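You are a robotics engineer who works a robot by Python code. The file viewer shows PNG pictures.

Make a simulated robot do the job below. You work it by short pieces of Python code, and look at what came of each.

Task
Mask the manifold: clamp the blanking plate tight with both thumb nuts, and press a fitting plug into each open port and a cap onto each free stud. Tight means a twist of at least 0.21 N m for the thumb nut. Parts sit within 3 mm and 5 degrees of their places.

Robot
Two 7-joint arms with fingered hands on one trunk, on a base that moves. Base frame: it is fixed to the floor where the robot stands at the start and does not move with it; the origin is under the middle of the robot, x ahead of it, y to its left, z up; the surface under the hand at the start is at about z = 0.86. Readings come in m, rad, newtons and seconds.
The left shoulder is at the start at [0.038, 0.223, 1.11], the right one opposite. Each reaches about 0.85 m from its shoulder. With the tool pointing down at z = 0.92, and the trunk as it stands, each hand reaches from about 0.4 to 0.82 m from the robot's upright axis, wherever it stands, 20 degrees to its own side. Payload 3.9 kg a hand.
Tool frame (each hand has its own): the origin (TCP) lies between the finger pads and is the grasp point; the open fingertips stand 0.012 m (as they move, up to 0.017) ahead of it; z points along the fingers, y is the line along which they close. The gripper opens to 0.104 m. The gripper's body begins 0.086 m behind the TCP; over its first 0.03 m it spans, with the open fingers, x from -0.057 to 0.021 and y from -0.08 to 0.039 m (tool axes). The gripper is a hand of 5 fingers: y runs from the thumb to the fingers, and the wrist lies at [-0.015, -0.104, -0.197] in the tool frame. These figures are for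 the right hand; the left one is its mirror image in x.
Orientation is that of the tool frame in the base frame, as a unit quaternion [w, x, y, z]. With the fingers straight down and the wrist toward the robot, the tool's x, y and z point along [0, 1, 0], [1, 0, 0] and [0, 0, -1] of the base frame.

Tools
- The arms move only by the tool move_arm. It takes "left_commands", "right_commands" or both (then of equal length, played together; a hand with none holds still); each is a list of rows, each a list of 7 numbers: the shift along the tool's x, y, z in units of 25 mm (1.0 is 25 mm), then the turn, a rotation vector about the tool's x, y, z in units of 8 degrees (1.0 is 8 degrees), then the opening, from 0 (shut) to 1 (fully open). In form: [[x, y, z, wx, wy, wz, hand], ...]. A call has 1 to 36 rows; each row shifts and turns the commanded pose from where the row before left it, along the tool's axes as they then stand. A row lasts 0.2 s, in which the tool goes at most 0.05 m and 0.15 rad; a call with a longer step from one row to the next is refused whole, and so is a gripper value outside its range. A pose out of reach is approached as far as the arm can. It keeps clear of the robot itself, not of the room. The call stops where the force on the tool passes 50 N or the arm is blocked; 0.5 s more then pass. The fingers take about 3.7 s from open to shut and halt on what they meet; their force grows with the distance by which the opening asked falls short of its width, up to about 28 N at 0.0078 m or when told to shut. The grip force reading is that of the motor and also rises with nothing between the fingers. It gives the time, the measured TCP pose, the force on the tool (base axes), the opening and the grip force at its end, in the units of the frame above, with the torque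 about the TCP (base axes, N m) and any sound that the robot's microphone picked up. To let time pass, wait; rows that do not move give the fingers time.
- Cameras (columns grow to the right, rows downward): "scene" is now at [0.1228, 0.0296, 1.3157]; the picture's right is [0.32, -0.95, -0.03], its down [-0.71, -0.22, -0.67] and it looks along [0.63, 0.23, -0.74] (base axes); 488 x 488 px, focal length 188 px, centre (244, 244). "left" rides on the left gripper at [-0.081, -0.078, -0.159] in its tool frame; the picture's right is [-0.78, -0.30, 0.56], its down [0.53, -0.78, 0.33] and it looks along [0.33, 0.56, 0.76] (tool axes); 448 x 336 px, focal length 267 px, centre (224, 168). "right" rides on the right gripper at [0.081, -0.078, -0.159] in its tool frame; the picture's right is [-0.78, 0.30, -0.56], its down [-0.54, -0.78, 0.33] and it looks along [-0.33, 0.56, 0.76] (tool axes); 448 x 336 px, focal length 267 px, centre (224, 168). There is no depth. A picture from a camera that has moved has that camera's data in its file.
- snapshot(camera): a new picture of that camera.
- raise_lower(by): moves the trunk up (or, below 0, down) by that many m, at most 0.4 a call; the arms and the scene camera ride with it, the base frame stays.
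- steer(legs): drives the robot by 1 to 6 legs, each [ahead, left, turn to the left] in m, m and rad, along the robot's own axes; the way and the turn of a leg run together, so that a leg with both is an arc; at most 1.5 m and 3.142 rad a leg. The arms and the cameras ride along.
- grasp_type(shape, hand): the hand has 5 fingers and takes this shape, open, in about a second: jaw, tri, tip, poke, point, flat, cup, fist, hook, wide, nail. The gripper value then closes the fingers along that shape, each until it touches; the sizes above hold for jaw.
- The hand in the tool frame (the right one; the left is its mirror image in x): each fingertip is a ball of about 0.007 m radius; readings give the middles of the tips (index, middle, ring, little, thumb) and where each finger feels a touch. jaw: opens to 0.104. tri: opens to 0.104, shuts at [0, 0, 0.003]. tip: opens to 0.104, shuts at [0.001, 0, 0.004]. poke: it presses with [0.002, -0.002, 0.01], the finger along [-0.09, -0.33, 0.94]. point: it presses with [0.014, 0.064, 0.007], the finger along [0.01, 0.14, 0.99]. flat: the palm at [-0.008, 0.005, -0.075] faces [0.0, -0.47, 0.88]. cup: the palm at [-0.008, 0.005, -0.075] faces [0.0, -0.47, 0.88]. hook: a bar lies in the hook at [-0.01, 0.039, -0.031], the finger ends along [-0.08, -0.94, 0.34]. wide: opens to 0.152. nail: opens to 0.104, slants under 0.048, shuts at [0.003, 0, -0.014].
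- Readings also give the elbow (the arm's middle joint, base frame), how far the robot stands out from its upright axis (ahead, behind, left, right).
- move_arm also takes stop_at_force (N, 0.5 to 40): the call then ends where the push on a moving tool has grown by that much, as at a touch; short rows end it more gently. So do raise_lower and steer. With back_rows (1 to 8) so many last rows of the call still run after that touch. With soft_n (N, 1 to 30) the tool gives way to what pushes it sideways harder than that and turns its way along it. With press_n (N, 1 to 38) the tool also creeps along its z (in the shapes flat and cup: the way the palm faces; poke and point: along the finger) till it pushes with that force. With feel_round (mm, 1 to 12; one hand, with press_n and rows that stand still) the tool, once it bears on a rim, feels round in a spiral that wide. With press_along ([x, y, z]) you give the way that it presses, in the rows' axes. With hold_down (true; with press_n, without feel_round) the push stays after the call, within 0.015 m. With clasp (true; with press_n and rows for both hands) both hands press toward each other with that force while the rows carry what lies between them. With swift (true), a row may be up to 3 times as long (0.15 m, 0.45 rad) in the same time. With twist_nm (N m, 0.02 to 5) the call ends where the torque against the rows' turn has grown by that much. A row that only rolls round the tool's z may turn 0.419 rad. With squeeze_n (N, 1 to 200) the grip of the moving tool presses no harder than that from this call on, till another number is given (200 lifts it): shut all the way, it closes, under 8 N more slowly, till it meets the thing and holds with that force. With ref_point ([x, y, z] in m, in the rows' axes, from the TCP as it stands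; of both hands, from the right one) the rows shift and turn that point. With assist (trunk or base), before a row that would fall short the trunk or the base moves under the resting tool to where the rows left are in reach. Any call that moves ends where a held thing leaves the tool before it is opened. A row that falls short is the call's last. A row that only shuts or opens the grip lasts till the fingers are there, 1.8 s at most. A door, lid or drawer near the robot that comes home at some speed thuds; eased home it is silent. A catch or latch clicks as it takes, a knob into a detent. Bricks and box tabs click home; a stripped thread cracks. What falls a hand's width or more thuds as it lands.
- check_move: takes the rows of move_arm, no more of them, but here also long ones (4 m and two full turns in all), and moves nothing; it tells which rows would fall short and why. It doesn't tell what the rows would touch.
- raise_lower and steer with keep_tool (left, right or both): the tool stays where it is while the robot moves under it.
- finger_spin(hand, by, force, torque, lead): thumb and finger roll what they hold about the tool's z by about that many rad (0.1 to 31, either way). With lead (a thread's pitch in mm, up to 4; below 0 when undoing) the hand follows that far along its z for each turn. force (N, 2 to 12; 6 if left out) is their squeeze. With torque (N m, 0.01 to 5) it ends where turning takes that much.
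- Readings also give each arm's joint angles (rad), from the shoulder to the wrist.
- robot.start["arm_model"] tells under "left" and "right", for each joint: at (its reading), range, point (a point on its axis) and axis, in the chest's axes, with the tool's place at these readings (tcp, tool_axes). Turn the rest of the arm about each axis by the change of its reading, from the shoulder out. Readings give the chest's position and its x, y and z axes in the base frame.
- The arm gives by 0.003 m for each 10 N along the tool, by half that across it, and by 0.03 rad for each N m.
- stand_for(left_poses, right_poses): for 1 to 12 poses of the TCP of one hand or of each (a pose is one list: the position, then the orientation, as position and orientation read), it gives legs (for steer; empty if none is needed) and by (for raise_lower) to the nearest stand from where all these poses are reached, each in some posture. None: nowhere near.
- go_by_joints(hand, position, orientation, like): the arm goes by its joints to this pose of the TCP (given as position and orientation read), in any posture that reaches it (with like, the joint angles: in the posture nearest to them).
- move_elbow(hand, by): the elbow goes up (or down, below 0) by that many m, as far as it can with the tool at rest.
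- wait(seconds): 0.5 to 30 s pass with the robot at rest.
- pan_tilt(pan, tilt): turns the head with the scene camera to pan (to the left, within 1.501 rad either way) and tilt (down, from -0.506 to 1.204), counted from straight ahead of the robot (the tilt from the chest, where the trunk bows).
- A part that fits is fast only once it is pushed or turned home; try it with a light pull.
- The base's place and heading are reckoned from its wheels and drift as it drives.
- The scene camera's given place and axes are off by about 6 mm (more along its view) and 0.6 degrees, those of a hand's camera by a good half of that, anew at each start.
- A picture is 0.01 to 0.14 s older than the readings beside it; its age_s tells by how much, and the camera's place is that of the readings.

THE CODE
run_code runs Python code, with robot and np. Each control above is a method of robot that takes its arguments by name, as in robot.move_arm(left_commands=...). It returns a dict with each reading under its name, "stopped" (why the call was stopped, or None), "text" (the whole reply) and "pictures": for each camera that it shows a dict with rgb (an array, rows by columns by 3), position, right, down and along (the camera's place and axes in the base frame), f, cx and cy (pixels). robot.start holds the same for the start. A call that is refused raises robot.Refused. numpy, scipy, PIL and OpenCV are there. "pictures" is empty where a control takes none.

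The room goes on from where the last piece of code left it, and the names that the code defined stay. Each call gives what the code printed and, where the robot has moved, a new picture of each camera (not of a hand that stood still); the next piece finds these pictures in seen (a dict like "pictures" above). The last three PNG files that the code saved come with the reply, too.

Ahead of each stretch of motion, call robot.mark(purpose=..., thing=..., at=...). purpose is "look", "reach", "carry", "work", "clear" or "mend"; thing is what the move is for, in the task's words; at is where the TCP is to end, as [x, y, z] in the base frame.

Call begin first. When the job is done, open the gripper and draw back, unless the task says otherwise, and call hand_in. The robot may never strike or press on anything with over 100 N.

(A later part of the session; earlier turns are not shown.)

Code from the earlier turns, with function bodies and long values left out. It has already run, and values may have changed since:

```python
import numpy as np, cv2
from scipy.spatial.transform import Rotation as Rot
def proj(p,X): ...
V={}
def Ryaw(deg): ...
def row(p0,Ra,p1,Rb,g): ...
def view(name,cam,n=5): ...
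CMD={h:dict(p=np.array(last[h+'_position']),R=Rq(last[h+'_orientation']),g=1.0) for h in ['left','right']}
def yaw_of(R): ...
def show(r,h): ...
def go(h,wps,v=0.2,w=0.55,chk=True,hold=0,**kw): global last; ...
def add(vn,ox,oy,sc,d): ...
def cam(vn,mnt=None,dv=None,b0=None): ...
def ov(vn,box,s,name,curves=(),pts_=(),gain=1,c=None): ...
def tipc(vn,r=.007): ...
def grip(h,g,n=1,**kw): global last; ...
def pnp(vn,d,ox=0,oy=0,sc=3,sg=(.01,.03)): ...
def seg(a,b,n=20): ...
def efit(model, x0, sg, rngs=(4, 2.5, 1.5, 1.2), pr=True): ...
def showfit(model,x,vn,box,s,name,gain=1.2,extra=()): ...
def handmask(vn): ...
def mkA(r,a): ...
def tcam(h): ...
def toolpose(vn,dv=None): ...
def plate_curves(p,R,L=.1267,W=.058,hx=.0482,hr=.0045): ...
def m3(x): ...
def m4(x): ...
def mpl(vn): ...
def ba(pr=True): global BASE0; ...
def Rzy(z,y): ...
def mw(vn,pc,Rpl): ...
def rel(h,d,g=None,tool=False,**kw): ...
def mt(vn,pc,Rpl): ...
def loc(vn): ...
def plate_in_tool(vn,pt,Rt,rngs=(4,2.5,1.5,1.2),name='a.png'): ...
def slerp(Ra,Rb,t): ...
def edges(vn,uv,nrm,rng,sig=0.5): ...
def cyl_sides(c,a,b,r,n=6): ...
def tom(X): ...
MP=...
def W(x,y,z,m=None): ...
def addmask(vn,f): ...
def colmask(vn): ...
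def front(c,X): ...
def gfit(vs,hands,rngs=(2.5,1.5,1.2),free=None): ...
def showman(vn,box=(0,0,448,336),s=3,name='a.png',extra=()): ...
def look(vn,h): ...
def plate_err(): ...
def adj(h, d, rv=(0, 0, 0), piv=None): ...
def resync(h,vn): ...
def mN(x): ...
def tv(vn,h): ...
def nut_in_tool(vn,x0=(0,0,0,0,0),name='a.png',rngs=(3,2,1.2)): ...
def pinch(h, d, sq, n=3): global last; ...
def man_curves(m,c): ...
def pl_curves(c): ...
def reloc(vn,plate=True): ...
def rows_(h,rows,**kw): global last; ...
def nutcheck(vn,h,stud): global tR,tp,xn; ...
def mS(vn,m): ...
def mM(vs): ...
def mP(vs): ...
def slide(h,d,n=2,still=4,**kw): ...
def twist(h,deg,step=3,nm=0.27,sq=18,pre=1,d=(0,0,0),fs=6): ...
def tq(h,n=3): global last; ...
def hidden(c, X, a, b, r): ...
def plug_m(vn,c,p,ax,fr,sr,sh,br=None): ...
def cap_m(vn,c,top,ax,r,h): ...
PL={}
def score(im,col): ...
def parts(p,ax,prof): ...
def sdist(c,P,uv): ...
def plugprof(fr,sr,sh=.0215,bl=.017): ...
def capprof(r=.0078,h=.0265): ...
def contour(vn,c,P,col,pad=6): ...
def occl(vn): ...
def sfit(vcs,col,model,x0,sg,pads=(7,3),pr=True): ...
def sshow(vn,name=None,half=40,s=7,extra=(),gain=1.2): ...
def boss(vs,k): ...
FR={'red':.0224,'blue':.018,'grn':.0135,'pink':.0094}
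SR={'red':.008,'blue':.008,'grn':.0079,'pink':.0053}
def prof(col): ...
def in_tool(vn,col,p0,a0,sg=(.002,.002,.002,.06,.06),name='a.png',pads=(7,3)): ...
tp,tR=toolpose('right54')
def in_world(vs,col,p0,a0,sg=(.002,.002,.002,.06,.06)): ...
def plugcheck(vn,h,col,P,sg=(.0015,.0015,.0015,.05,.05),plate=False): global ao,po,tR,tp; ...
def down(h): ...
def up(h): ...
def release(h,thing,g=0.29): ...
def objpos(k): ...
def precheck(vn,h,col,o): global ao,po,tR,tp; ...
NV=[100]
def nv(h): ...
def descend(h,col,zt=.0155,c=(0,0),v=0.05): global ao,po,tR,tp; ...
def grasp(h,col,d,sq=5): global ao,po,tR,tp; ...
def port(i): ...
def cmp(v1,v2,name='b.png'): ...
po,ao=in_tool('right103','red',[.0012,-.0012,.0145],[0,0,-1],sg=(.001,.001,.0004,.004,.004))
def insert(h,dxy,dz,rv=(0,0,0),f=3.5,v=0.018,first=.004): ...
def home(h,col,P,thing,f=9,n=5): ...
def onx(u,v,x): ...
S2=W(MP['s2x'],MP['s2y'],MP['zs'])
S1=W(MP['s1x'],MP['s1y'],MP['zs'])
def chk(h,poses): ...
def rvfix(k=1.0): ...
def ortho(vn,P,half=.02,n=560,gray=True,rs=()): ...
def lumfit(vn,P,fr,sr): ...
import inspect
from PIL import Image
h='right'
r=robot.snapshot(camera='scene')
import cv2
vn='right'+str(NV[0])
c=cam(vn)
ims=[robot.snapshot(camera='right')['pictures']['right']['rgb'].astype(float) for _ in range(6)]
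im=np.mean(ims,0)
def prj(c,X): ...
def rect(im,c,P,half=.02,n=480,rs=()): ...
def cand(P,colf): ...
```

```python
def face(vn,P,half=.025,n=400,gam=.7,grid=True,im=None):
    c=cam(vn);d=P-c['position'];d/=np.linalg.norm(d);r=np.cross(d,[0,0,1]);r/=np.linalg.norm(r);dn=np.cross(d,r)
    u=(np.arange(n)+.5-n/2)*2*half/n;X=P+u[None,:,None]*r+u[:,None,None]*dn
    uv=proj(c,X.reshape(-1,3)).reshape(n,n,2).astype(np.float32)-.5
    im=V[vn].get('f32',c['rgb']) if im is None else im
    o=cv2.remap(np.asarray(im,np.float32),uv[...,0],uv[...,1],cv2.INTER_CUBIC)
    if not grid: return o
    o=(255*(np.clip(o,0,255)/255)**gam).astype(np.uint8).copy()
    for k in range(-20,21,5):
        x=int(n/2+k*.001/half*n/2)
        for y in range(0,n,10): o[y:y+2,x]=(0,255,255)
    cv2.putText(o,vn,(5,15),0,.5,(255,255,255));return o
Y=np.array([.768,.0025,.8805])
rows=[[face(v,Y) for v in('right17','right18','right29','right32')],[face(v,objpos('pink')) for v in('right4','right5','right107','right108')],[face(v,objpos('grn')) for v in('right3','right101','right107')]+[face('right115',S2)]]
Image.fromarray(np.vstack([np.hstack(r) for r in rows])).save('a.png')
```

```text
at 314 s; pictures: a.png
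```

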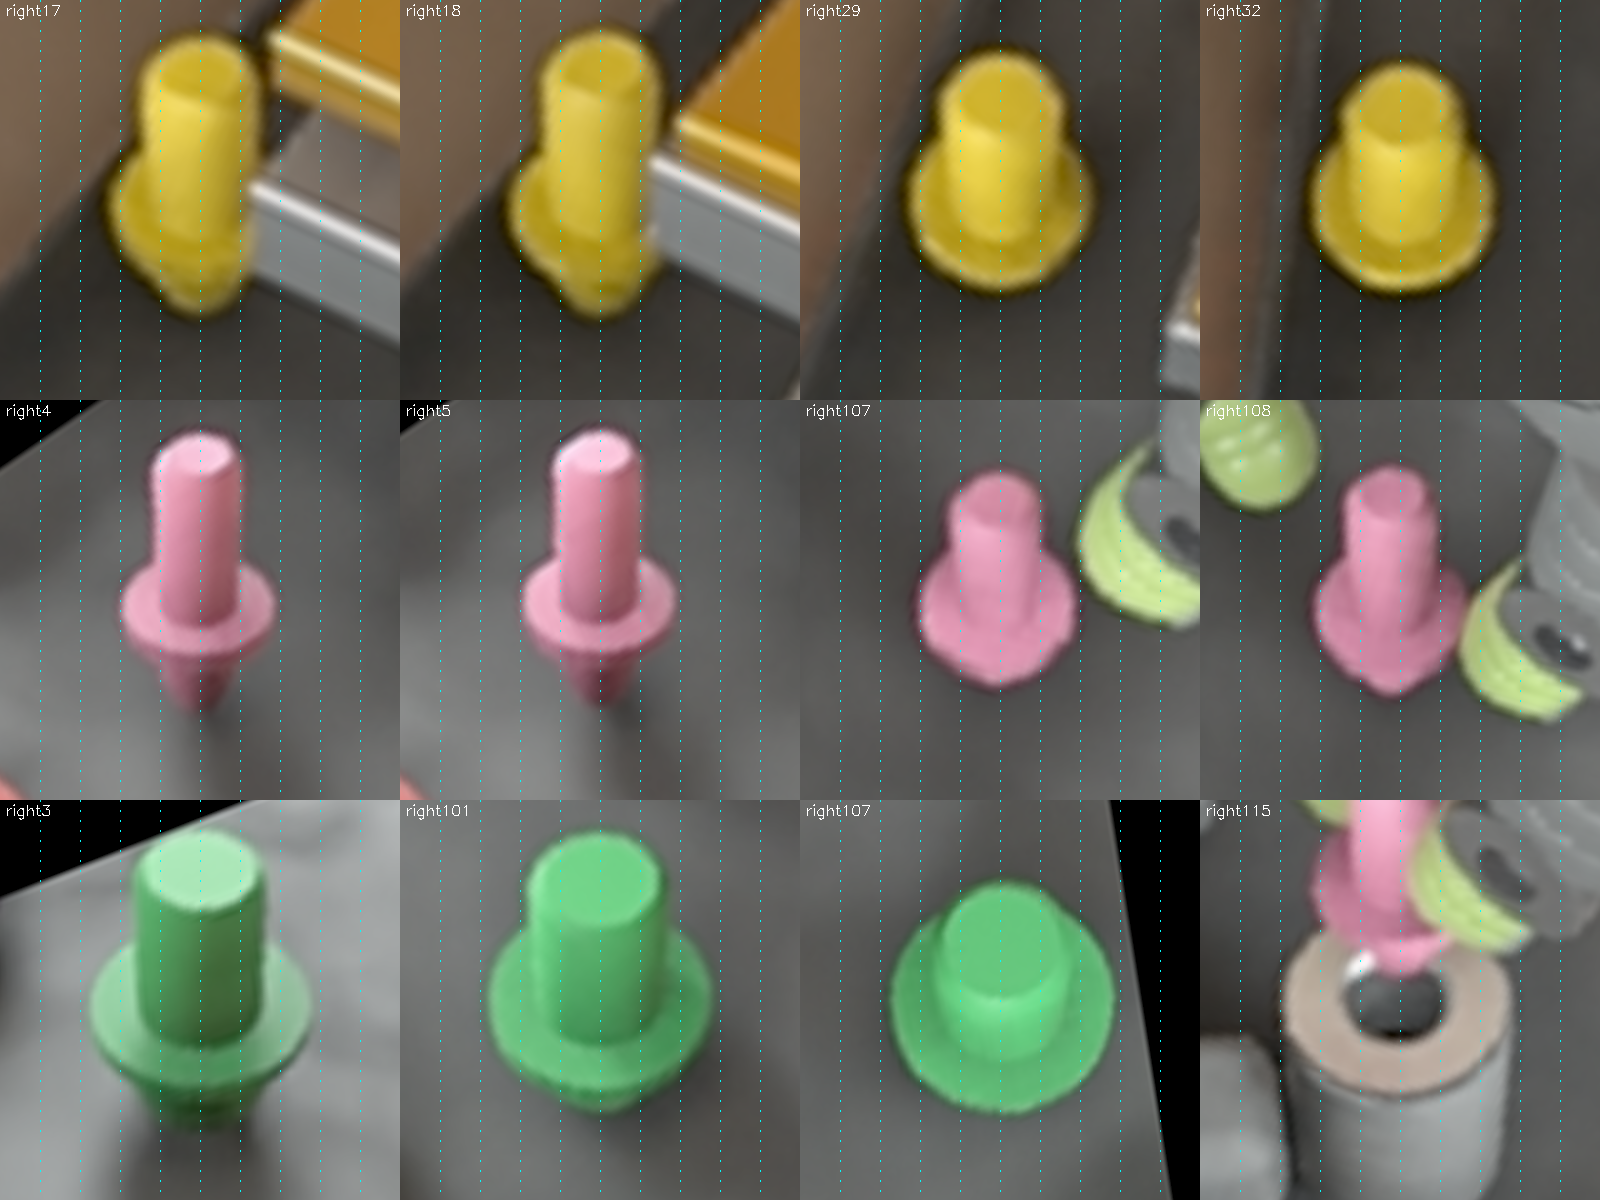

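```python
def vis(P):
    out=[]
    for v in V:
        if not v.startswith('right'): continue
        try: k=int(v[5:])
        except: continue
        if k<53: continue
        c=cam(v);z=(P-c['position'])@c['along'];uv=proj(c,P)
        if z>.05 and 10<uv[0]<438 and 10<uv[1]<326:
            d=P-c['position'];out.append((v,round(float(z),3),round(np.degrees(np.arcsin(-d[2]/np.linalg.norm(d))))))
    return out
a=vis(S2);b=vis(S1);print(a,b)
def sheet(L,P,name):
    t=[face(v[0],P,half=.02,n=320,gam=1) for v in L][:15];t+=[t[0]*0]*(-len(t)%5)
    Image.fromarray(np.vstack([np.hstack(t[i:i+5]) for i in range(0,len(t),5)])).save(name)
sheet(a,S2,'a.png');sheet(b,S1,'b.png')
```

```text
[('right58', 0.276, 36), ('right101', 0.251, 31), ('right102', 0.252, 31), ('right107', 0.232, 45), ('right108', 0.207, 40), ('right109', 0.207, 40), ('right110', 0.218, 61), ('right111', 0.201, 53), ('right112', 0.2, 53), ('right113', 0.206, 54), ('right114', 0.218, 57), ('right115', 0.218, 57)] [('right58', 0.249, 40), ('right101', 0.224, 35), ('right102', 0.224, 35), ('right107', 0.164, 67), ('right108', 0.139, 64), ('right109', 0.139, 64)]
Traceback (most recent call last):
  File "code114", line 16, in <module>
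    sheet(a,S2,'a.png');sheet(b,S1,'b.png')
    ~~~~~^^^^^^^^^^^^^^
  File "code114", line 14, in sheet
    t=[face(v[0],P,half=.02,n=320,gam=1) for v in L][:15];t+=[t[0]*0]*(-len(t)%5)
       ~~~~^^^^^^^^^^^^^^^^^^^^^^^^^^^^^
  File "code113", line 11, in face
    for y in range(0,n,10): o[y:y+2,x]=(0,255,255)
                            ~^^^^^^^^^
IndexError: index 320 is out of bounds for axis 1 with size 320
at 314 s; pictures: none, as the robot has not moved
```

```python
def sheet(L,P,name):
    t=[face(v[0],P,half=.021,n=336,gam=1) for v in L][:15];t+=[t[0]*0]*(-len(t)%4)
    Image.fromarray(np.vstack([np.hstack(t[i:i+4]) for i in range(0,len(t),4)])).save(name)
sheet(a,S2,'a.png');sheet(b,S1,'b.png')
```

```text
at 314 s; pictures: a.png, b.png
```

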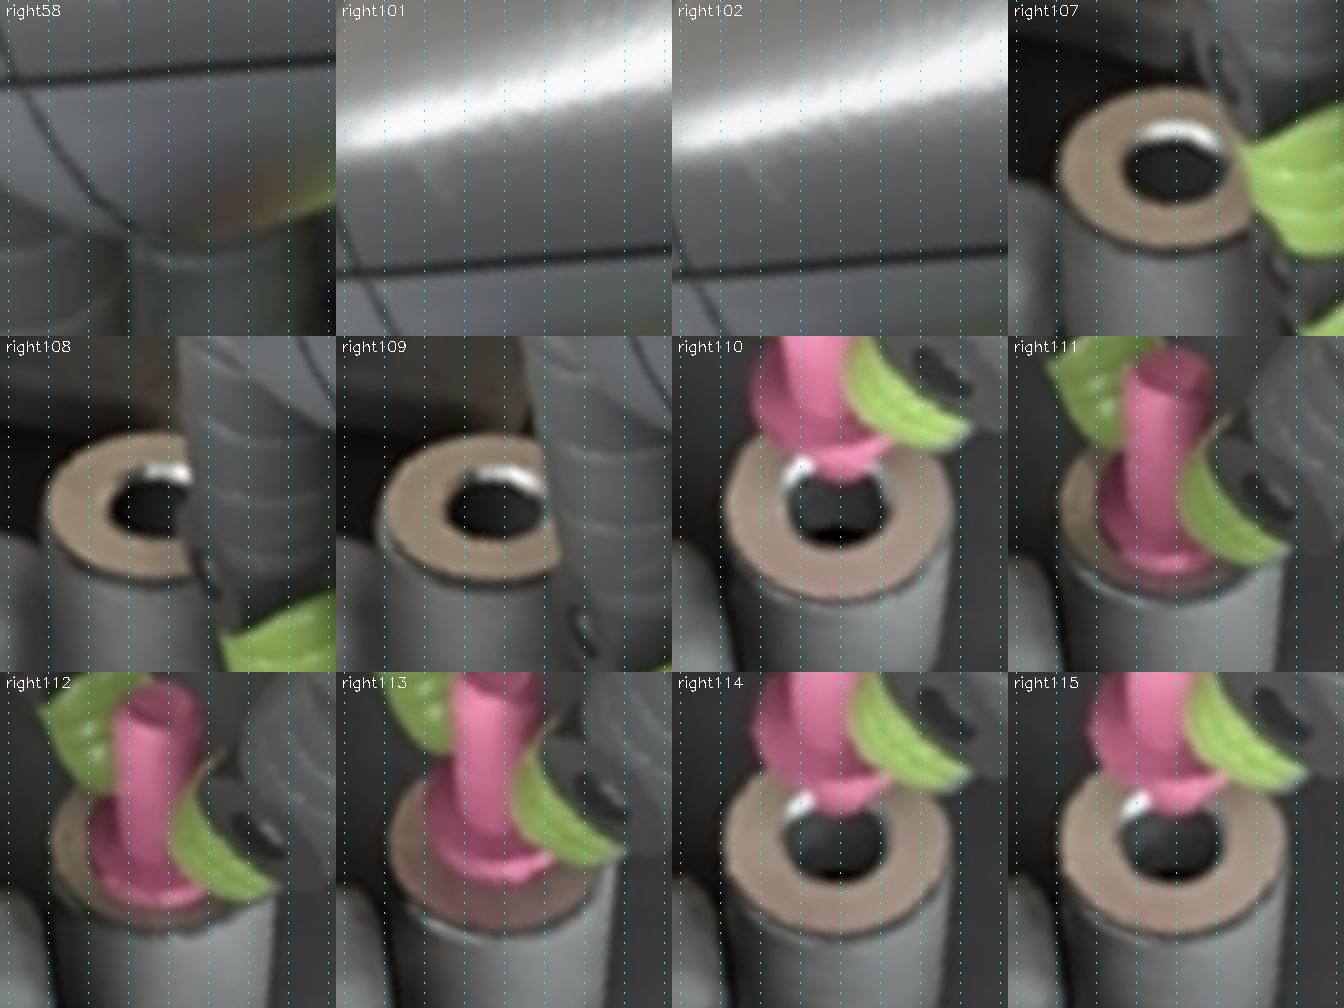

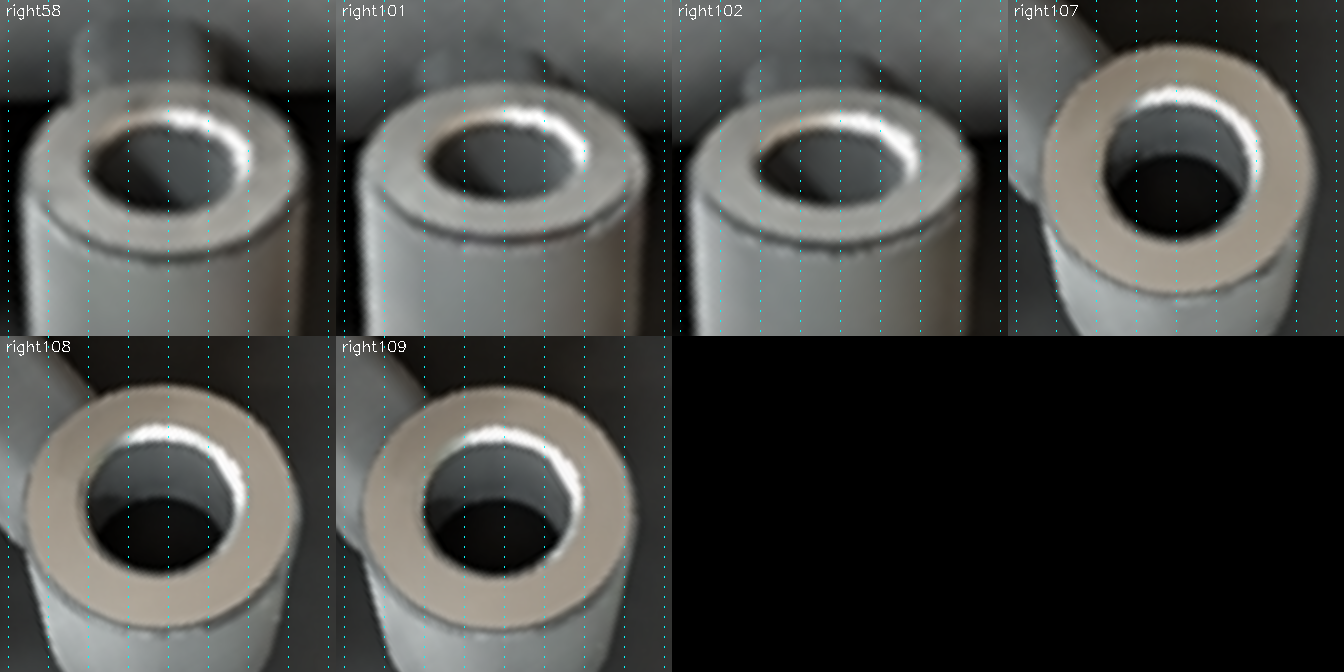

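```python
from scipy.ndimage import map_coordinates,gaussian_filter1d
def width(vn,P,r0,ch,angs=np.radians(np.arange(-25,26,2.5)),span=.0022,sign=-1):
    c=cam(vn);d=P-c['position'];z=d@c['along'];d[2]=0;d/=np.linalg.norm(d);r=np.cross(d,[0,0,1])
    im=np.asarray(V[vn].get('f32',c['rgb']),float)@np.array(ch);out=[]
    t=np.linspace(r0-span,r0+span,89)
    for s in(1,-1):
        e=[]
        for a_ in angs:
            uv=proj(c,P+t[:,None]*s*(r*np.cos(a_)+d*np.sin(a_)))-.5
            p=map_coordinates(im,[uv[:,1],uv[:,0]],order=3);g=sign*np.gradient(p);e.append(t[np.argmax(g)])
        out.append(np.array(e))
    m=(out[0]+out[1])/2;return '%s z%.3f r %.2f (%.2f)'%(vn,z,1e3*np.median(m),1e3*m.std())
L=[.3,.59,.11]
print('yel',[width(v,Y-[0,0,.001],.0113,L) for v in('right1','right6','right23','right24','right26','right27','right29','right30','right32')])
print('pink',[width(v,objpos('pink')-[0,0,.001],.0093,L) for v in('left0','right1','right2','right3','right4','right107')])
print('grn',[width(v,objpos('grn')-[0,0,.001],.0136,L) for v in('left0','right2','right3','right58','right101','right107','right108')])
print('S1 out',[width(v,S1,.017,L) for v in('right107','right108','right109')])
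print('S2 out',[width(v,S2,.0142,L) for v in('right110','right114','right115')])
print('S1 in',[width(v,S1,.0093,L,sign=1) for v in('right107','right108','right109')])
print('S2 in',[width(v,S2,.0063,L,sign=1) for v in('right107','right110','right114','right115')])
print('yel stem',[width(v,Y+[0,0,.018],.007,L,angs=np.radians(np.arange(-10,11,2.5))) for v in('right17','right18','right23','right24','right26','right27','right29','right30','right32')])
print('pink stem',[width(v,objpos('pink')+[0,0,.018],.005,L,angs=np.radians(np.arange(-10,11,2.5))) for v in('right3','right4','right107','right108')])
print('grn stem',[width(v,objpos('grn')+[0,0,.018],.008,L,angs=np.radians(np.arange(-10,11,2.5))) for v in('right58','right101','right102')])
```

```text
yel ['right1 z0.547 r 11.65 (0.63)', 'right6 z0.310 r 11.32 (0.66)', 'right23 z0.278 r 11.30 (0.08)', 'right24 z0.272 r 11.17 (0.08)', 'right26 z0.266 r 11.22 (0.09)', 'right27 z0.263 r 11.22 (0.09)', 'right29 z0.256 r 11.25 (0.08)', 'right30 z0.267 r 11.22 (0.09)', 'right32 z0.245 r 11.28 (0.11)']
pink ['left0 z0.383 r 9.35 (0.10)', 'right1 z0.375 r 9.50 (0.08)', 'right2 z0.314 r 9.52 (0.09)', 'right3 z0.261 r 9.52 (0.13)', 'right4 z0.213 r 9.50 (0.04)', 'right107 z0.224 r 9.57 (0.12)']
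grn ['left0 z0.376 r 13.97 (0.16)', 'right2 z0.278 r 12.45 (0.07)', 'right3 z0.233 r 13.77 (0.08)', 'right58 z0.227 r 13.93 (0.05)', 'right101 z0.203 r 13.93 (0.09)', 'right107 z0.176 r 13.92 (0.05)', 'right108 z0.151 r 12.65 (0.27)']
S1 out ['right107 z0.164 r 17.03 (0.44)', 'right108 z0.139 r 17.05 (0.26)', 'right109 z0.139 r 16.93 (0.33)']
S2 out ['right110 z0.218 r 14.20 (0.17)', 'right114 z0.218 r 14.15 (0.22)', 'right115 z0.218 r 14.15 (0.22)']
S1 in ['right107 z0.164 r 9.20 (0.06)', 'right108 z0.139 r 9.30 (0.05)', 'right109 z0.139 r 9.28 (0.07)']
S2 in ['right107 z0.232 r 6.55 (0.26)', 'right110 z0.218 r 6.12 (0.16)', 'right114 z0.218 r 6.40 (0.11)', 'right115 z0.218 r 6.42 (0.10)']
yel stem ['right17 z0.260 r 6.88 (0.04)', 'right18 z0.251 r 6.83 (0.06)', 'right23 z0.264 r 6.95 (0.04)', 'right24 z0.257 r 6.95 (0.05)', 'right26 z0.252 r 7.00 (0.01)', 'right27 z0.248 r 6.95 (0.05)', 'right29 z0.242 r 6.95 (0.04)', 'right30 z0.252 r 6.90 (0.05)', 'right32 z0.230 r 6.90 (0.04)']
pink stem ['right3 z0.246 r 5.20 (0.03)', 'right4 z0.199 r 5.33 (0.05)', 'right107 z0.210 r 5.20 (0.06)', 'right108 z0.184 r 5.15 (0.05)']
grn stem ['right58 z0.213 r 7.28 (0.12)', 'right101 z0.188 r 7.03 (0.19)', 'right102 z0.189 r 7.45 (0.42)']
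at 314 s; pictures: none, as the robot has not moved
```

```python
h='right'
p9,R9=toolpose('right109');print(p9,yaw_of(R9),R9.apply([0,0,1]))
resync(h,'right115')
P=objpos('pink')
# level the plug's axis, keep the yaw near that of the next pick
Rp=Rot.from_rotvec([0,0,np.radians(10)])*Rot.from_rotvec(np.radians(rvfix(.7)))*tR
tg=P+[0,0,.005]-Rp.apply(po);print(tg,yaw_of(Rp),Rp.apply(ao))
robot.mark(purpose="mend",thing="spare pink plug (too small)",at=list(tg-[0,0,.005]))
p0=CMD[h]['p'];mid=np.r_[p0[:2]+.75*(tg[:2]-p0[:2]),p0[2]-.004]
go(h,[(mid,Rp,0),(tg+[0,0,.02],None,0),(tg,None,0)],v=.09,hold=1)
vn=nv(h);e=plugcheck(vn,h,'pink',P-[0,0,.0166])
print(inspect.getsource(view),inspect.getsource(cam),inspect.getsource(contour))
```

```text
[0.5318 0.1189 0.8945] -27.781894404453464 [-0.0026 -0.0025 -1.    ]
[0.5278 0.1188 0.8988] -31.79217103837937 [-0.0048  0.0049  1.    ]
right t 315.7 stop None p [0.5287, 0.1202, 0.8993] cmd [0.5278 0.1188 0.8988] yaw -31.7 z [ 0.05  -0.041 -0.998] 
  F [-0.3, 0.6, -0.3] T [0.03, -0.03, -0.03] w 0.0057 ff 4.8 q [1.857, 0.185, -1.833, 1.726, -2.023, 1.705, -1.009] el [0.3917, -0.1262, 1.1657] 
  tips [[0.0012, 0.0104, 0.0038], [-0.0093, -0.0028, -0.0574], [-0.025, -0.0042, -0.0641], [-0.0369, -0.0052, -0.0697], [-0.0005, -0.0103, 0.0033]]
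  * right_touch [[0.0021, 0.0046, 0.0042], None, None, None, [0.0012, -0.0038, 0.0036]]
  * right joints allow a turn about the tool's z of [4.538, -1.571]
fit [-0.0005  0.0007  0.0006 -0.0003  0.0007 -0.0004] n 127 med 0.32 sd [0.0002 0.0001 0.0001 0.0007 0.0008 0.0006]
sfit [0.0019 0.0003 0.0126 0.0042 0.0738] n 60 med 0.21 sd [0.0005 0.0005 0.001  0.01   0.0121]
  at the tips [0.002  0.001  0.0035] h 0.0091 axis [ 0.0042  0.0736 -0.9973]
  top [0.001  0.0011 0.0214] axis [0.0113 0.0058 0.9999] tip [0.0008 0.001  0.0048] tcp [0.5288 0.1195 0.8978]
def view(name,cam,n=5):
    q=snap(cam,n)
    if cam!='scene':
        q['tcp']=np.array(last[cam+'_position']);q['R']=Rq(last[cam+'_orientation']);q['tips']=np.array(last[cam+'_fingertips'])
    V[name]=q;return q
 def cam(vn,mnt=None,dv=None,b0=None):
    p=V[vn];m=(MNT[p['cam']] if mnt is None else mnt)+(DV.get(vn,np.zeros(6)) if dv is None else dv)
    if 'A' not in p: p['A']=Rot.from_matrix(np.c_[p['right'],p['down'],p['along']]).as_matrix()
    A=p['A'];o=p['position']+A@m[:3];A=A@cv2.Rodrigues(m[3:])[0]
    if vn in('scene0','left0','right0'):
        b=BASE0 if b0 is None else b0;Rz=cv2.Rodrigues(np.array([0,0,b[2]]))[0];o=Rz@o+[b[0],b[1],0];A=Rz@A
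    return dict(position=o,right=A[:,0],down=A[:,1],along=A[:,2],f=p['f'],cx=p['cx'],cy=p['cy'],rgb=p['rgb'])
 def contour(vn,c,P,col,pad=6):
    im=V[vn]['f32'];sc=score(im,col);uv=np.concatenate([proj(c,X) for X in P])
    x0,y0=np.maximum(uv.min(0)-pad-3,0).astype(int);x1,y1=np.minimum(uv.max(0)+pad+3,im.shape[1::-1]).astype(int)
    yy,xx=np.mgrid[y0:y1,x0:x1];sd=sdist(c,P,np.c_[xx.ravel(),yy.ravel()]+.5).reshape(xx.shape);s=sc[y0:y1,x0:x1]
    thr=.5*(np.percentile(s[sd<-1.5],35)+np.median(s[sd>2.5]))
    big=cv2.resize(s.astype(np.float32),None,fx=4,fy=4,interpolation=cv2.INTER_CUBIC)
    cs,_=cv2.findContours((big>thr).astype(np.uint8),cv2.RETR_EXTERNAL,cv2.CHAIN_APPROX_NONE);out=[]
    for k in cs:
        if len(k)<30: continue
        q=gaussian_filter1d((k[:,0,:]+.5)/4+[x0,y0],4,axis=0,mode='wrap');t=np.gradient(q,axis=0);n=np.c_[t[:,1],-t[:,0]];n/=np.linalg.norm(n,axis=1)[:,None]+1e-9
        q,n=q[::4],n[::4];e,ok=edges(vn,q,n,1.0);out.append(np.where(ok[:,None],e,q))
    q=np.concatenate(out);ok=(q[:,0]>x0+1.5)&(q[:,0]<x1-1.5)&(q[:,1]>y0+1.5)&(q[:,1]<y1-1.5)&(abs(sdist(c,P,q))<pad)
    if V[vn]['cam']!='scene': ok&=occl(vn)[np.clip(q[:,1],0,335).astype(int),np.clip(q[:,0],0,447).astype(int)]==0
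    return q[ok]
at 316 s; pictures: scene, right, a.png
```

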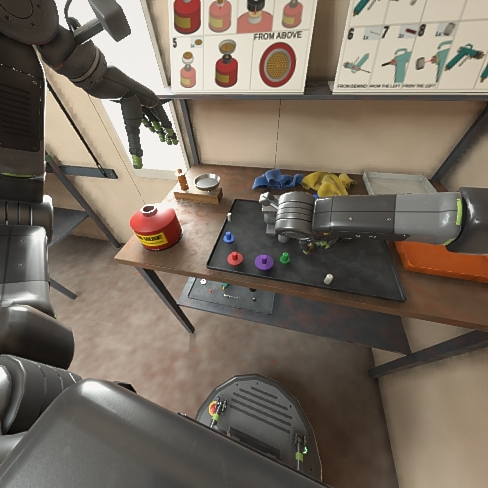

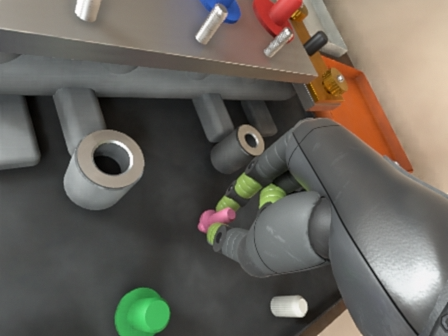

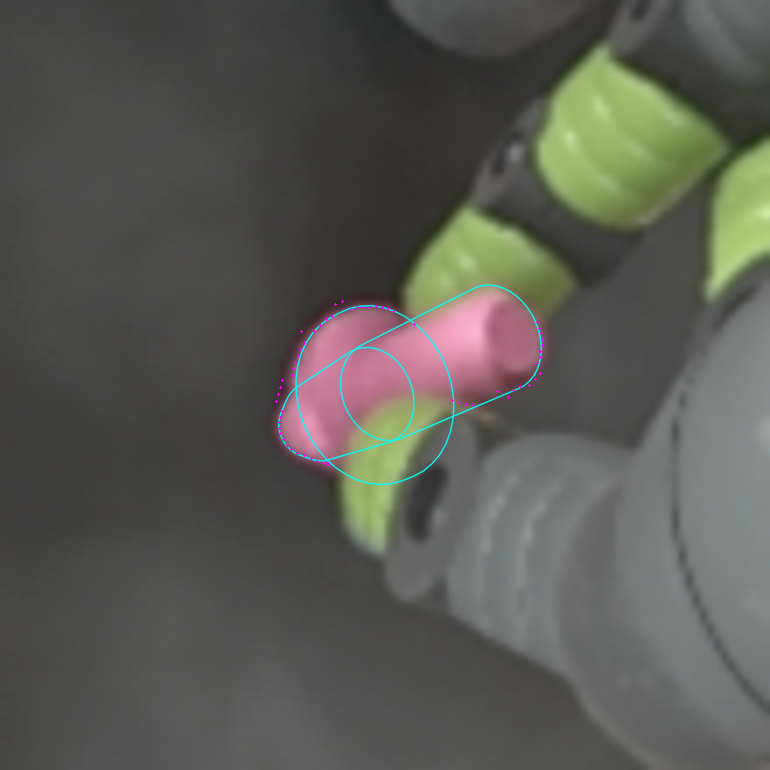

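```python
for v in('right108','right109',vn):
    p_,R_=toolpose(v);o_,a_=in_tool(v,'pink',[.0015,0,.0145],R_.inv().apply([0,0,1]),sg=(.001,.001,.002,.1,.1),name=None);print(v,'world',p_+R_.apply(o_),R_.apply(a_))
cmp('right109',vn)
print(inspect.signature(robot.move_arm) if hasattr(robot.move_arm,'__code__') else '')
```

```text
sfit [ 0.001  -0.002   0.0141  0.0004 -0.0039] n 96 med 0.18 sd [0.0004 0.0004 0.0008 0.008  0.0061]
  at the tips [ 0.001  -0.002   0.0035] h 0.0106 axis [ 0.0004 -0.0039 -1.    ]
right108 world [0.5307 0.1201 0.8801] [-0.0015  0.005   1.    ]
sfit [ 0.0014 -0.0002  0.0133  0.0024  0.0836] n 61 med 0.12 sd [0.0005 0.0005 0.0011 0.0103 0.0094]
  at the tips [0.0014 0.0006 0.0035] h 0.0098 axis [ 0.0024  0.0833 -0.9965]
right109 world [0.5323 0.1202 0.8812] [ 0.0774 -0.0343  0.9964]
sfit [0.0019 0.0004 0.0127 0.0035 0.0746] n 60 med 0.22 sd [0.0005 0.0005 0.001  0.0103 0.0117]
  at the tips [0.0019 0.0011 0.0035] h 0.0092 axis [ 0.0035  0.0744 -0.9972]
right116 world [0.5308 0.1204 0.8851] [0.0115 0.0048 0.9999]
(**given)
at 316 s; pictures: b.png
```

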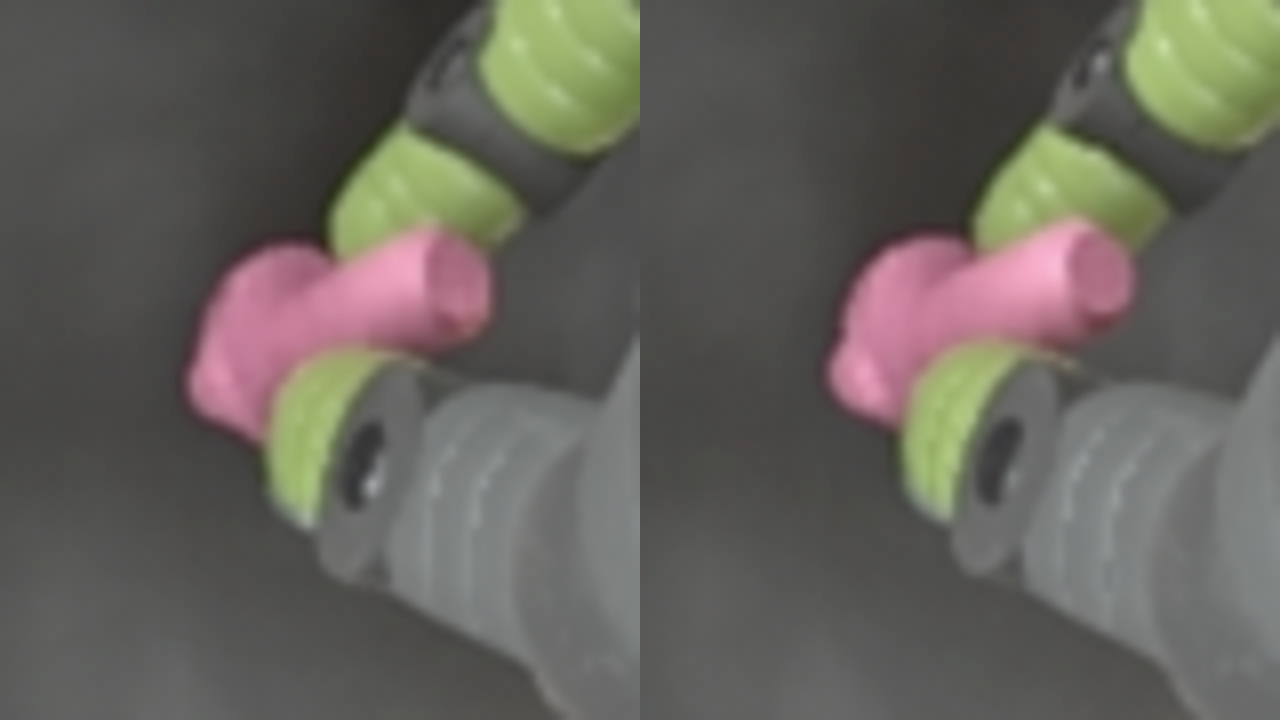

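```python
piv=tp+tR.apply(po-.0166*ao);p,R=adj(h,np.array([0,0,-.0035]),rvfix(.6),piv)
rows=[row(CMD[h]['p'],CMD[h]['R'],p,R,0)];dn=R.inv().apply([0,0,-.0005])/.025
rows+=[list(dn)+[0,0,0,0]]*7
rows_(h,rows,stop_at_force=1.2)
r=robot.wait(seconds=.6);last=r;show(r,h)
vn=nv(h);e=plugcheck(vn,h,'pink',P-[0,0,.0166],sg=(.0007,.0007,.0015,.05,.05))
```

```text
right t 318.1 stop stopped in row 8 (right hand): the force on the tool changed by as much as was asked; the commanded pose now lies on the row's line, as far along as the tool got p [0.529, 0.1186, 0.8922] cmd [0.5278 0.1188 0.8988] yaw -31.6 z [ 0.058 -0.039 -0.998] 
  F [0.4, 0.5, 1.7] T [0.01, -0.02, 0.01] w 0.004 ff 4.9 q [1.847, 0.185, -1.843, 1.733, -2.039, 1.698, -0.995] el [0.3935, -0.1286, 1.1611] 
  tips [[0.0012, 0.0104, 0.0038], [-0.0093, -0.0028, -0.0574], [-0.025, -0.0042, -0.0641], [-0.0369, -0.0052, -0.0697], [-0.0005, -0.0103, 0.0033]]
  * right_touch [[0.0021, 0.0053, 0.0036], None, None, None, [0.0008, -0.0046, 0.003]]
  * right joints allow a turn about the tool's z of [4.538, -1.571]
  * stopped in row 8 (right hand) the force on the tool changed by as much as was asked; the commanded pose now lies on the row's line, as far along as the tool got
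right t 318.7 stop None p [0.5289, 0.1187, 0.8923] cmd [0.529  0.1186 0.8922] yaw -31.6 z [ 0.058 -0.039 -0.998] 
  F [0.4, 0.5, 2.1] T [0.0, -0.03, 0.01] w 0.004 ff 4.8 q [1.848, 0.185, -1.843, 1.733, -2.039, 1.698, -0.993] el [0.3935, -0.1286, 1.1611] 
  tips [[0.0012, 0.0104, 0.0038], [-0.0093, -0.0028, -0.0574], [-0.025, -0.0042, -0.0641], [-0.0369, -0.0052, -0.0697], [-0.0005, -0.0103, 0.0033]]
  * left_mean force [0.02, -0.35, 0.03]
  * right_mean force [-0.19, -0.15, 1.31]
  * right_touch [[0.0023, 0.0051, 0.0042], None, None, None, [0.0004, -0.0051, 0.0029]]
fit [-0.0002  0.0012  0.     -0.0001  0.0023  0.0006] n 129 med 0.32 sd [0.0001 0.0001 0.0001 0.0008 0.0007 0.0007]
sfit [ 0.0017 -0.0001  0.012   0.0099  0.0684] n 60 med 0.17 sd [0.0004 0.0004 0.0008 0.0089 0.0091]
  at the tips [0.0018 0.0005 0.0035] h 0.0085 axis [ 0.0099  0.0682 -0.9976]
  top [0.     0.001  0.0163] axis [0.0033 0.012  0.9999] tip [-0.      0.0008 -0.0003] tcp [0.5283 0.1193 0.8921]
at 319 s; pictures: scene, right, a.png
```

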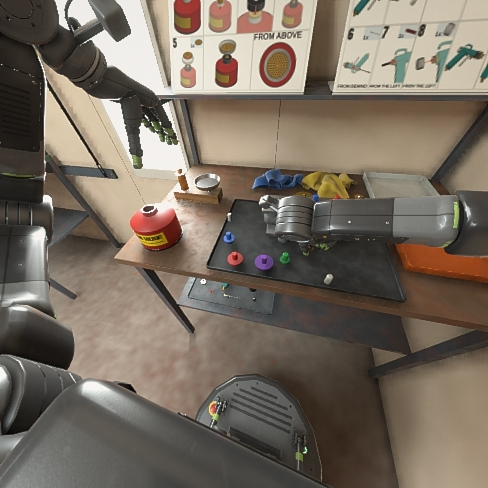

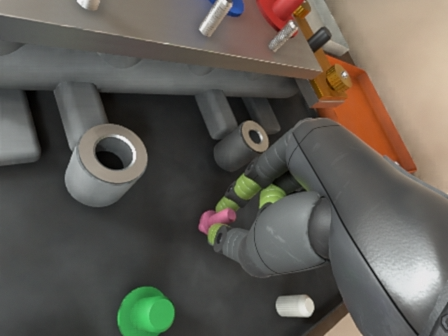

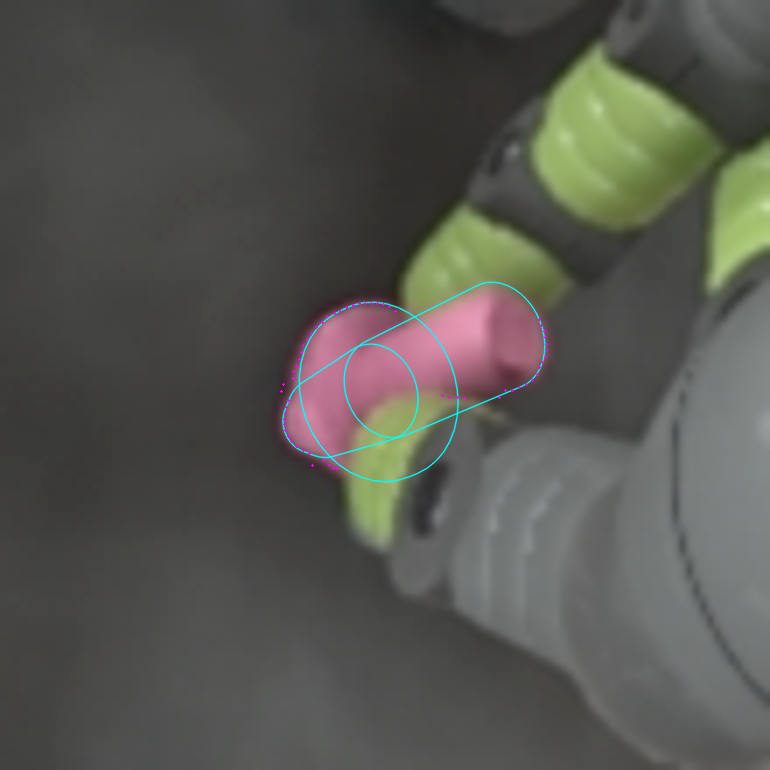

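```python
resync(h,vn)
robot.mark(purpose="clear",thing="spare pink plug",at=list(CMD[h]['p']+[0,0,.03]))
last=robot.move_arm(right_commands=[[0]*6+[g] for g in(0,0,.09,.13,.27)],squeeze_n=1.5);CMD[h]['g']=.27;show(last,h)
vn=nv(h);e=plugcheck(vn,h,'pink',P-[0,0,.0166],sg=(.002,.002,.0015,.05,.05))
```

```text
right t 321.0 stop None p [0.5289, 0.1188, 0.8918] cmd [0.5286 0.119  0.8922] yaw -31.6 z [ 0.058 -0.039 -0.998] 
  F [0.7, -0.1, -0.7] T [0.03, 0.02, 0.0] w 0.0266 ff 0.2 q [1.847, 0.185, -1.843, 1.733, -2.039, 1.698, -0.993] el [0.393, -0.1268, 1.1609] 
  tips [[-0.0006, 0.0209, 0.0044], [-0.008, -0.0048, -0.0481], [-0.0252, -0.0066, -0.0562], [-0.0376, -0.0079, -0.062], [0.0, -0.0216, 0.0035]]
  * left_mean force [0.01, -0.01, -0.03]
  * right_mean force [0.07, -0.08, 0.41]
  * right joints allow a turn about the tool's z of [4.538, -1.571]
fit [-0.      0.0012 -0.     -0.0003  0.0015  0.0008] n 119 med 0.29 sd [0.0002 0.0001 0.0001 0.0007 0.0007 0.0006]
sfit [ 0.0022 -0.0006  0.0105  0.0183  0.06  ] n 100 med 0.16 sd [0.0004 0.0004 0.0008 0.0074 0.0075]
  at the tips [ 0.0023 -0.0001  0.0035] h 0.0071 axis [ 0.0183  0.0599 -0.998 ]
  top [-0.0002  0.0017  0.0172] axis [0.0011 0.0224 0.9997] tip [-0.0002  0.0014  0.0006] tcp [0.5283 0.1194 0.8917]
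at 321 s; pictures: scene, right, a.png
```

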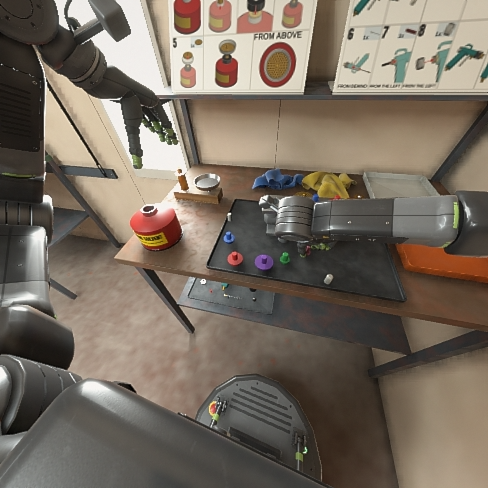

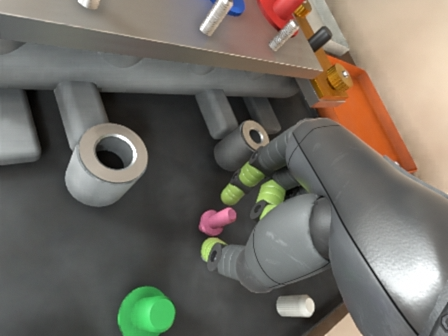

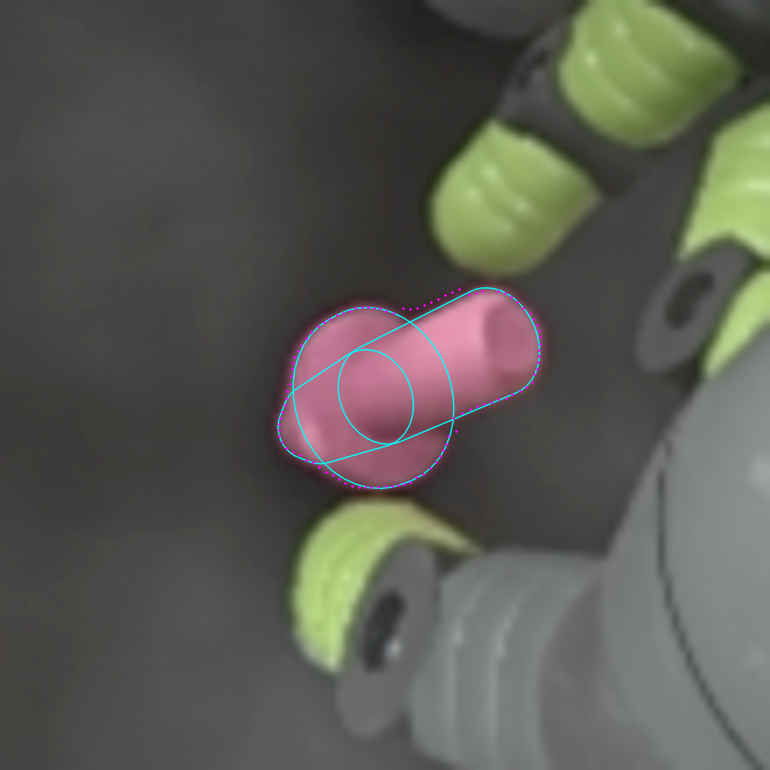

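```python
resync(h,vn)
o=objpos('grn');robot.mark(purpose="reach",thing="green plug",at=list(o+[0,0,.0155]))
p0=CMD[h]['p'].copy()
go(h,[(np.r_[p0[:2],.932],None,None),(o+[0,0,.0155+.028],Ryaw(-28),.29)],v=.1,hold=1)
o=precheck(nv(h),h,'grn',o)
```

```text
right t 323.0 stop None p [0.4834, 0.1757, 0.9239] cmd [0.4822 0.1765 0.924 ] yaw -28.4 z [ 0.004  0.005 -1.   ] 
  F [0.4, 0.4, 0.8] T [-0.02, 0.0, 0.03] w 0.0284 ff 0.0 q [1.885, 0.073, -1.738, 1.73, -1.915, 1.756, -0.976] el [0.3914, -0.0883, 1.173] 
  tips [[0.0001, 0.0215, 0.0037], [-0.0075, -0.0042, -0.0479], [-0.0252, -0.0066, -0.0562], [-0.0376, -0.0079, -0.062], [-0.0001, -0.0236, 0.0033]]
  * right joints allow a turn about the tool's z of [4.712, -1.571]
sfit [0.4832 0.1768 0.881 ] n 89 med 0.29 sd [0.0001 0.0003 0.0005]
  obj [0.4832 0.1768 0.881 ] tcp [0.4836 0.1766 0.9256] in tool [-0.0003 -0.0005  0.0446]
at 323 s; pictures: scene, right, a.png
```

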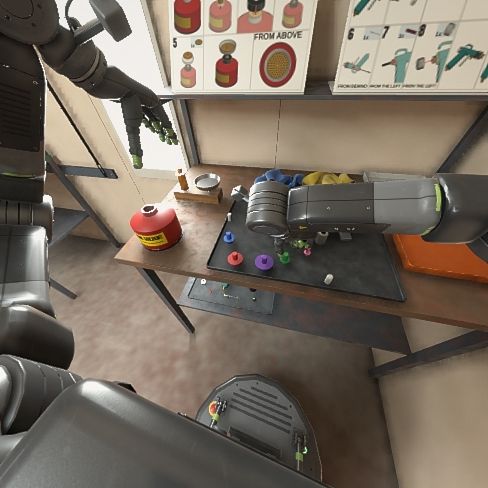

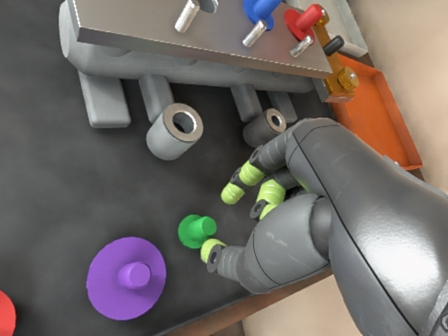

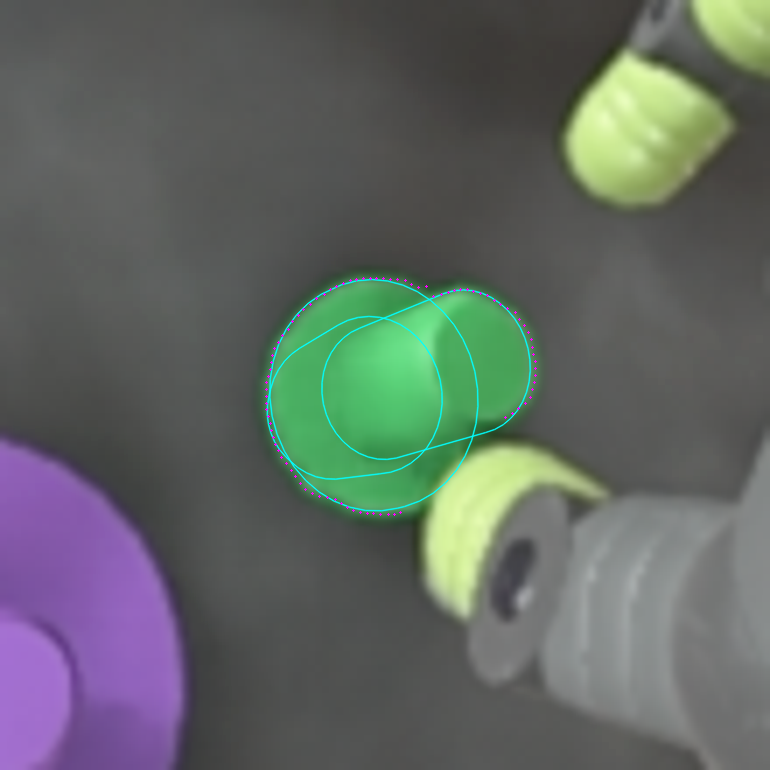

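```python
FR['grn']=.0139;SR['grn']=.008;FR['yel']=.01125;SR['yel']=.0069
d=descend(h,'grn',zt=.0155,c=(0.0003,0));print(d)
grasp(h,'grn',d,sq=5)
```

```text
right t 324.2 stop None p [0.4809, 0.178, 0.8955] cmd [0.4816 0.1763 0.8949] yaw -28.4 z [ 0.003  0.007 -1.   ] 
  F [0.4, 1.0, 0.5] T [0.03, 0.0, 0.0] w 0.0284 ff 0.0 q [1.84, 0.063, -1.78, 1.733, -1.958, 1.728, -0.941] el [0.3933, -0.0854, 1.1593] 
  tips [[0.0001, 0.0215, 0.0037], [-0.0075, -0.0042, -0.0479], [-0.0252, -0.0066, -0.0562], [-0.0376, -0.0079, -0.062], [-0.0001, -0.0236, 0.0033]]
  * right joints allow a turn about the tool's z of [4.712, -1.745]
sfit [-0.0004  0.0016  0.0152  0.01    0.0006] n 94 med 0.18 sd [0.0003 0.0003 0.0005 0.0041 0.004 ]
  at the tips [-0.0002  0.0016  0.0035] h 0.0117 axis [ 0.01    0.0006 -1.    ]
[-0.0007  0.0016 -0.0003]
right t 326.3 stop None p [0.4811, 0.177, 0.8958] cmd [0.4828 0.1749 0.8949] yaw -28.4 z [ 0.003  0.007 -1.   ] 
  F [-0.3, 0.4, -0.6] T [0.03, -0.01, -0.01] w 0.007 ff 5.5 q [1.84, 0.066, -1.782, 1.735, -1.96, 1.726, -0.942] el [0.3933, -0.0904, 1.1549] 
  tips [[0.0014, 0.0108, 0.0045], [-0.0079, -0.0038, -0.0559], [-0.0253, -0.0056, -0.0633], [-0.0361, -0.0069, -0.0677], [0.0009, -0.0152, 0.0025]]
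  * left_mean force [0.26, -0.07, 0.08]
  * right_mean force [-0.14, -0.32, 0.06]
  * right_touch [[0.0002, 0.0069, 0.0047], None, None, None, [0.0, -0.0089, 0.0039]]
  * right joints allow a turn about the tool's z of [4.712, -1.571]
sfit [ 0.0007 -0.001   0.0147  0.0191  0.0118] n 68 med 0.19 sd [0.0003 0.0004 0.0007 0.0097 0.0091]
  at the tips [ 0.0009 -0.0009  0.0035] h 0.0112 axis [ 0.0191  0.0118 -0.9997]
at 327 s; pictures: scene, right, a.png
```

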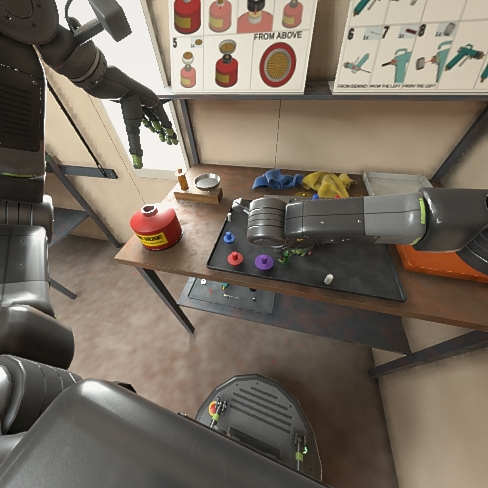

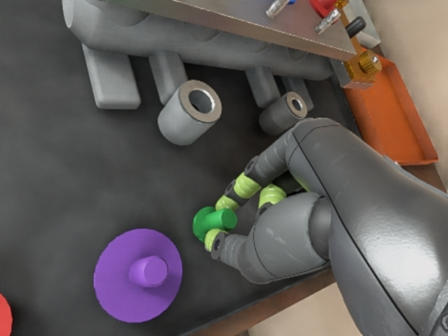

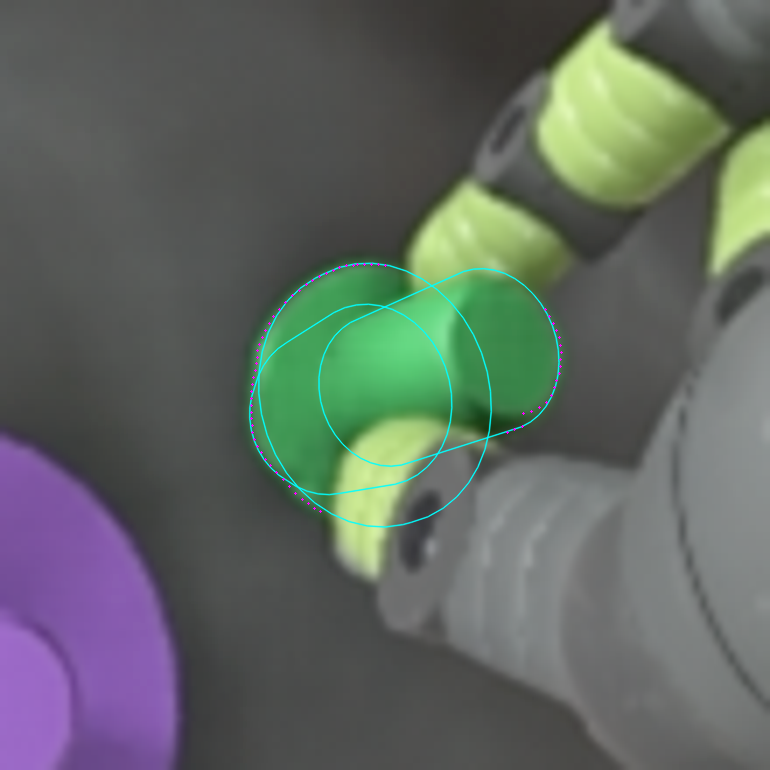

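```python
def level(R,ao,k=1.): return Rot.from_rotvec(k*np.cross(R.apply(ao),[0,0,1]))*R
P=S1;Rp=level(Ryaw(-42),ao,.7);tg=P+[0,0,.008]-Rp.apply(po-.0166*ao)
robot.mark(purpose="carry",thing="green plug",at=list(tg-[0,0,.021]))
p0=CMD[h]['p'].copy()
go(h,[(p0+[0,0,.025],None,0),(np.r_[p0[:2]+.4*(tg-p0)[:2],tg[2]+.008],slerp(CMD[h]['R'],Rp,.7),0),(tg,Rp,0)],v=.12,hold=1)
vn=nv(h);e=plugcheck(vn,h,'grn',P)
```

```text
right t 328.3 stop None p [0.561, 0.1967, 0.9571] cmd [0.5617 0.1969 0.9547] yaw -42.1 z [ 0.008  0.008 -1.   ] 
  F [1.1, -1.0, -0.2] T [-0.02, 0.01, 0.01] w 0.0054 ff 4.5 q [1.899, -0.082, -1.726, 1.25, -1.876, 1.785, -1.089] el [0.3846, -0.0375, 1.1758] 
  tips [[0.0014, 0.0108, 0.0045], [-0.0085, -0.0031, -0.0574], [-0.0251, -0.0053, -0.0645], [-0.0376, -0.0058, -0.0683], [0.001, -0.0147, 0.0039]]
  * right_touch [[0.001, 0.0069, 0.0043], None, None, None, [0.0017, -0.0095, 0.004]]
  * right joints allow a turn about the tool's z of [0.698, -1.745]
fit [-0.0006  0.001   0.0013  0.0001  0.0005 -0.0012] n 170 med 0.29 sd [0.0002 0.0002 0.0001 0.0007 0.0007 0.0007]
sfit [ 0.0013 -0.0011  0.0154 -0.0396  0.059 ] n 70 med 0.18 sd [0.0004 0.0004 0.0009 0.0111 0.0109]
  at the tips [ 0.0008 -0.0004  0.0035] h 0.0119 axis [-0.0395  0.0589 -0.9975]
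  top [0.0006 0.0009 0.0256] axis [ 0.0054 -0.0747  0.9972] tip [0.0005 0.0021 0.009 ] tcp [0.562  0.1973 0.9564]
at 328 s; pictures: scene, right, a.png
```

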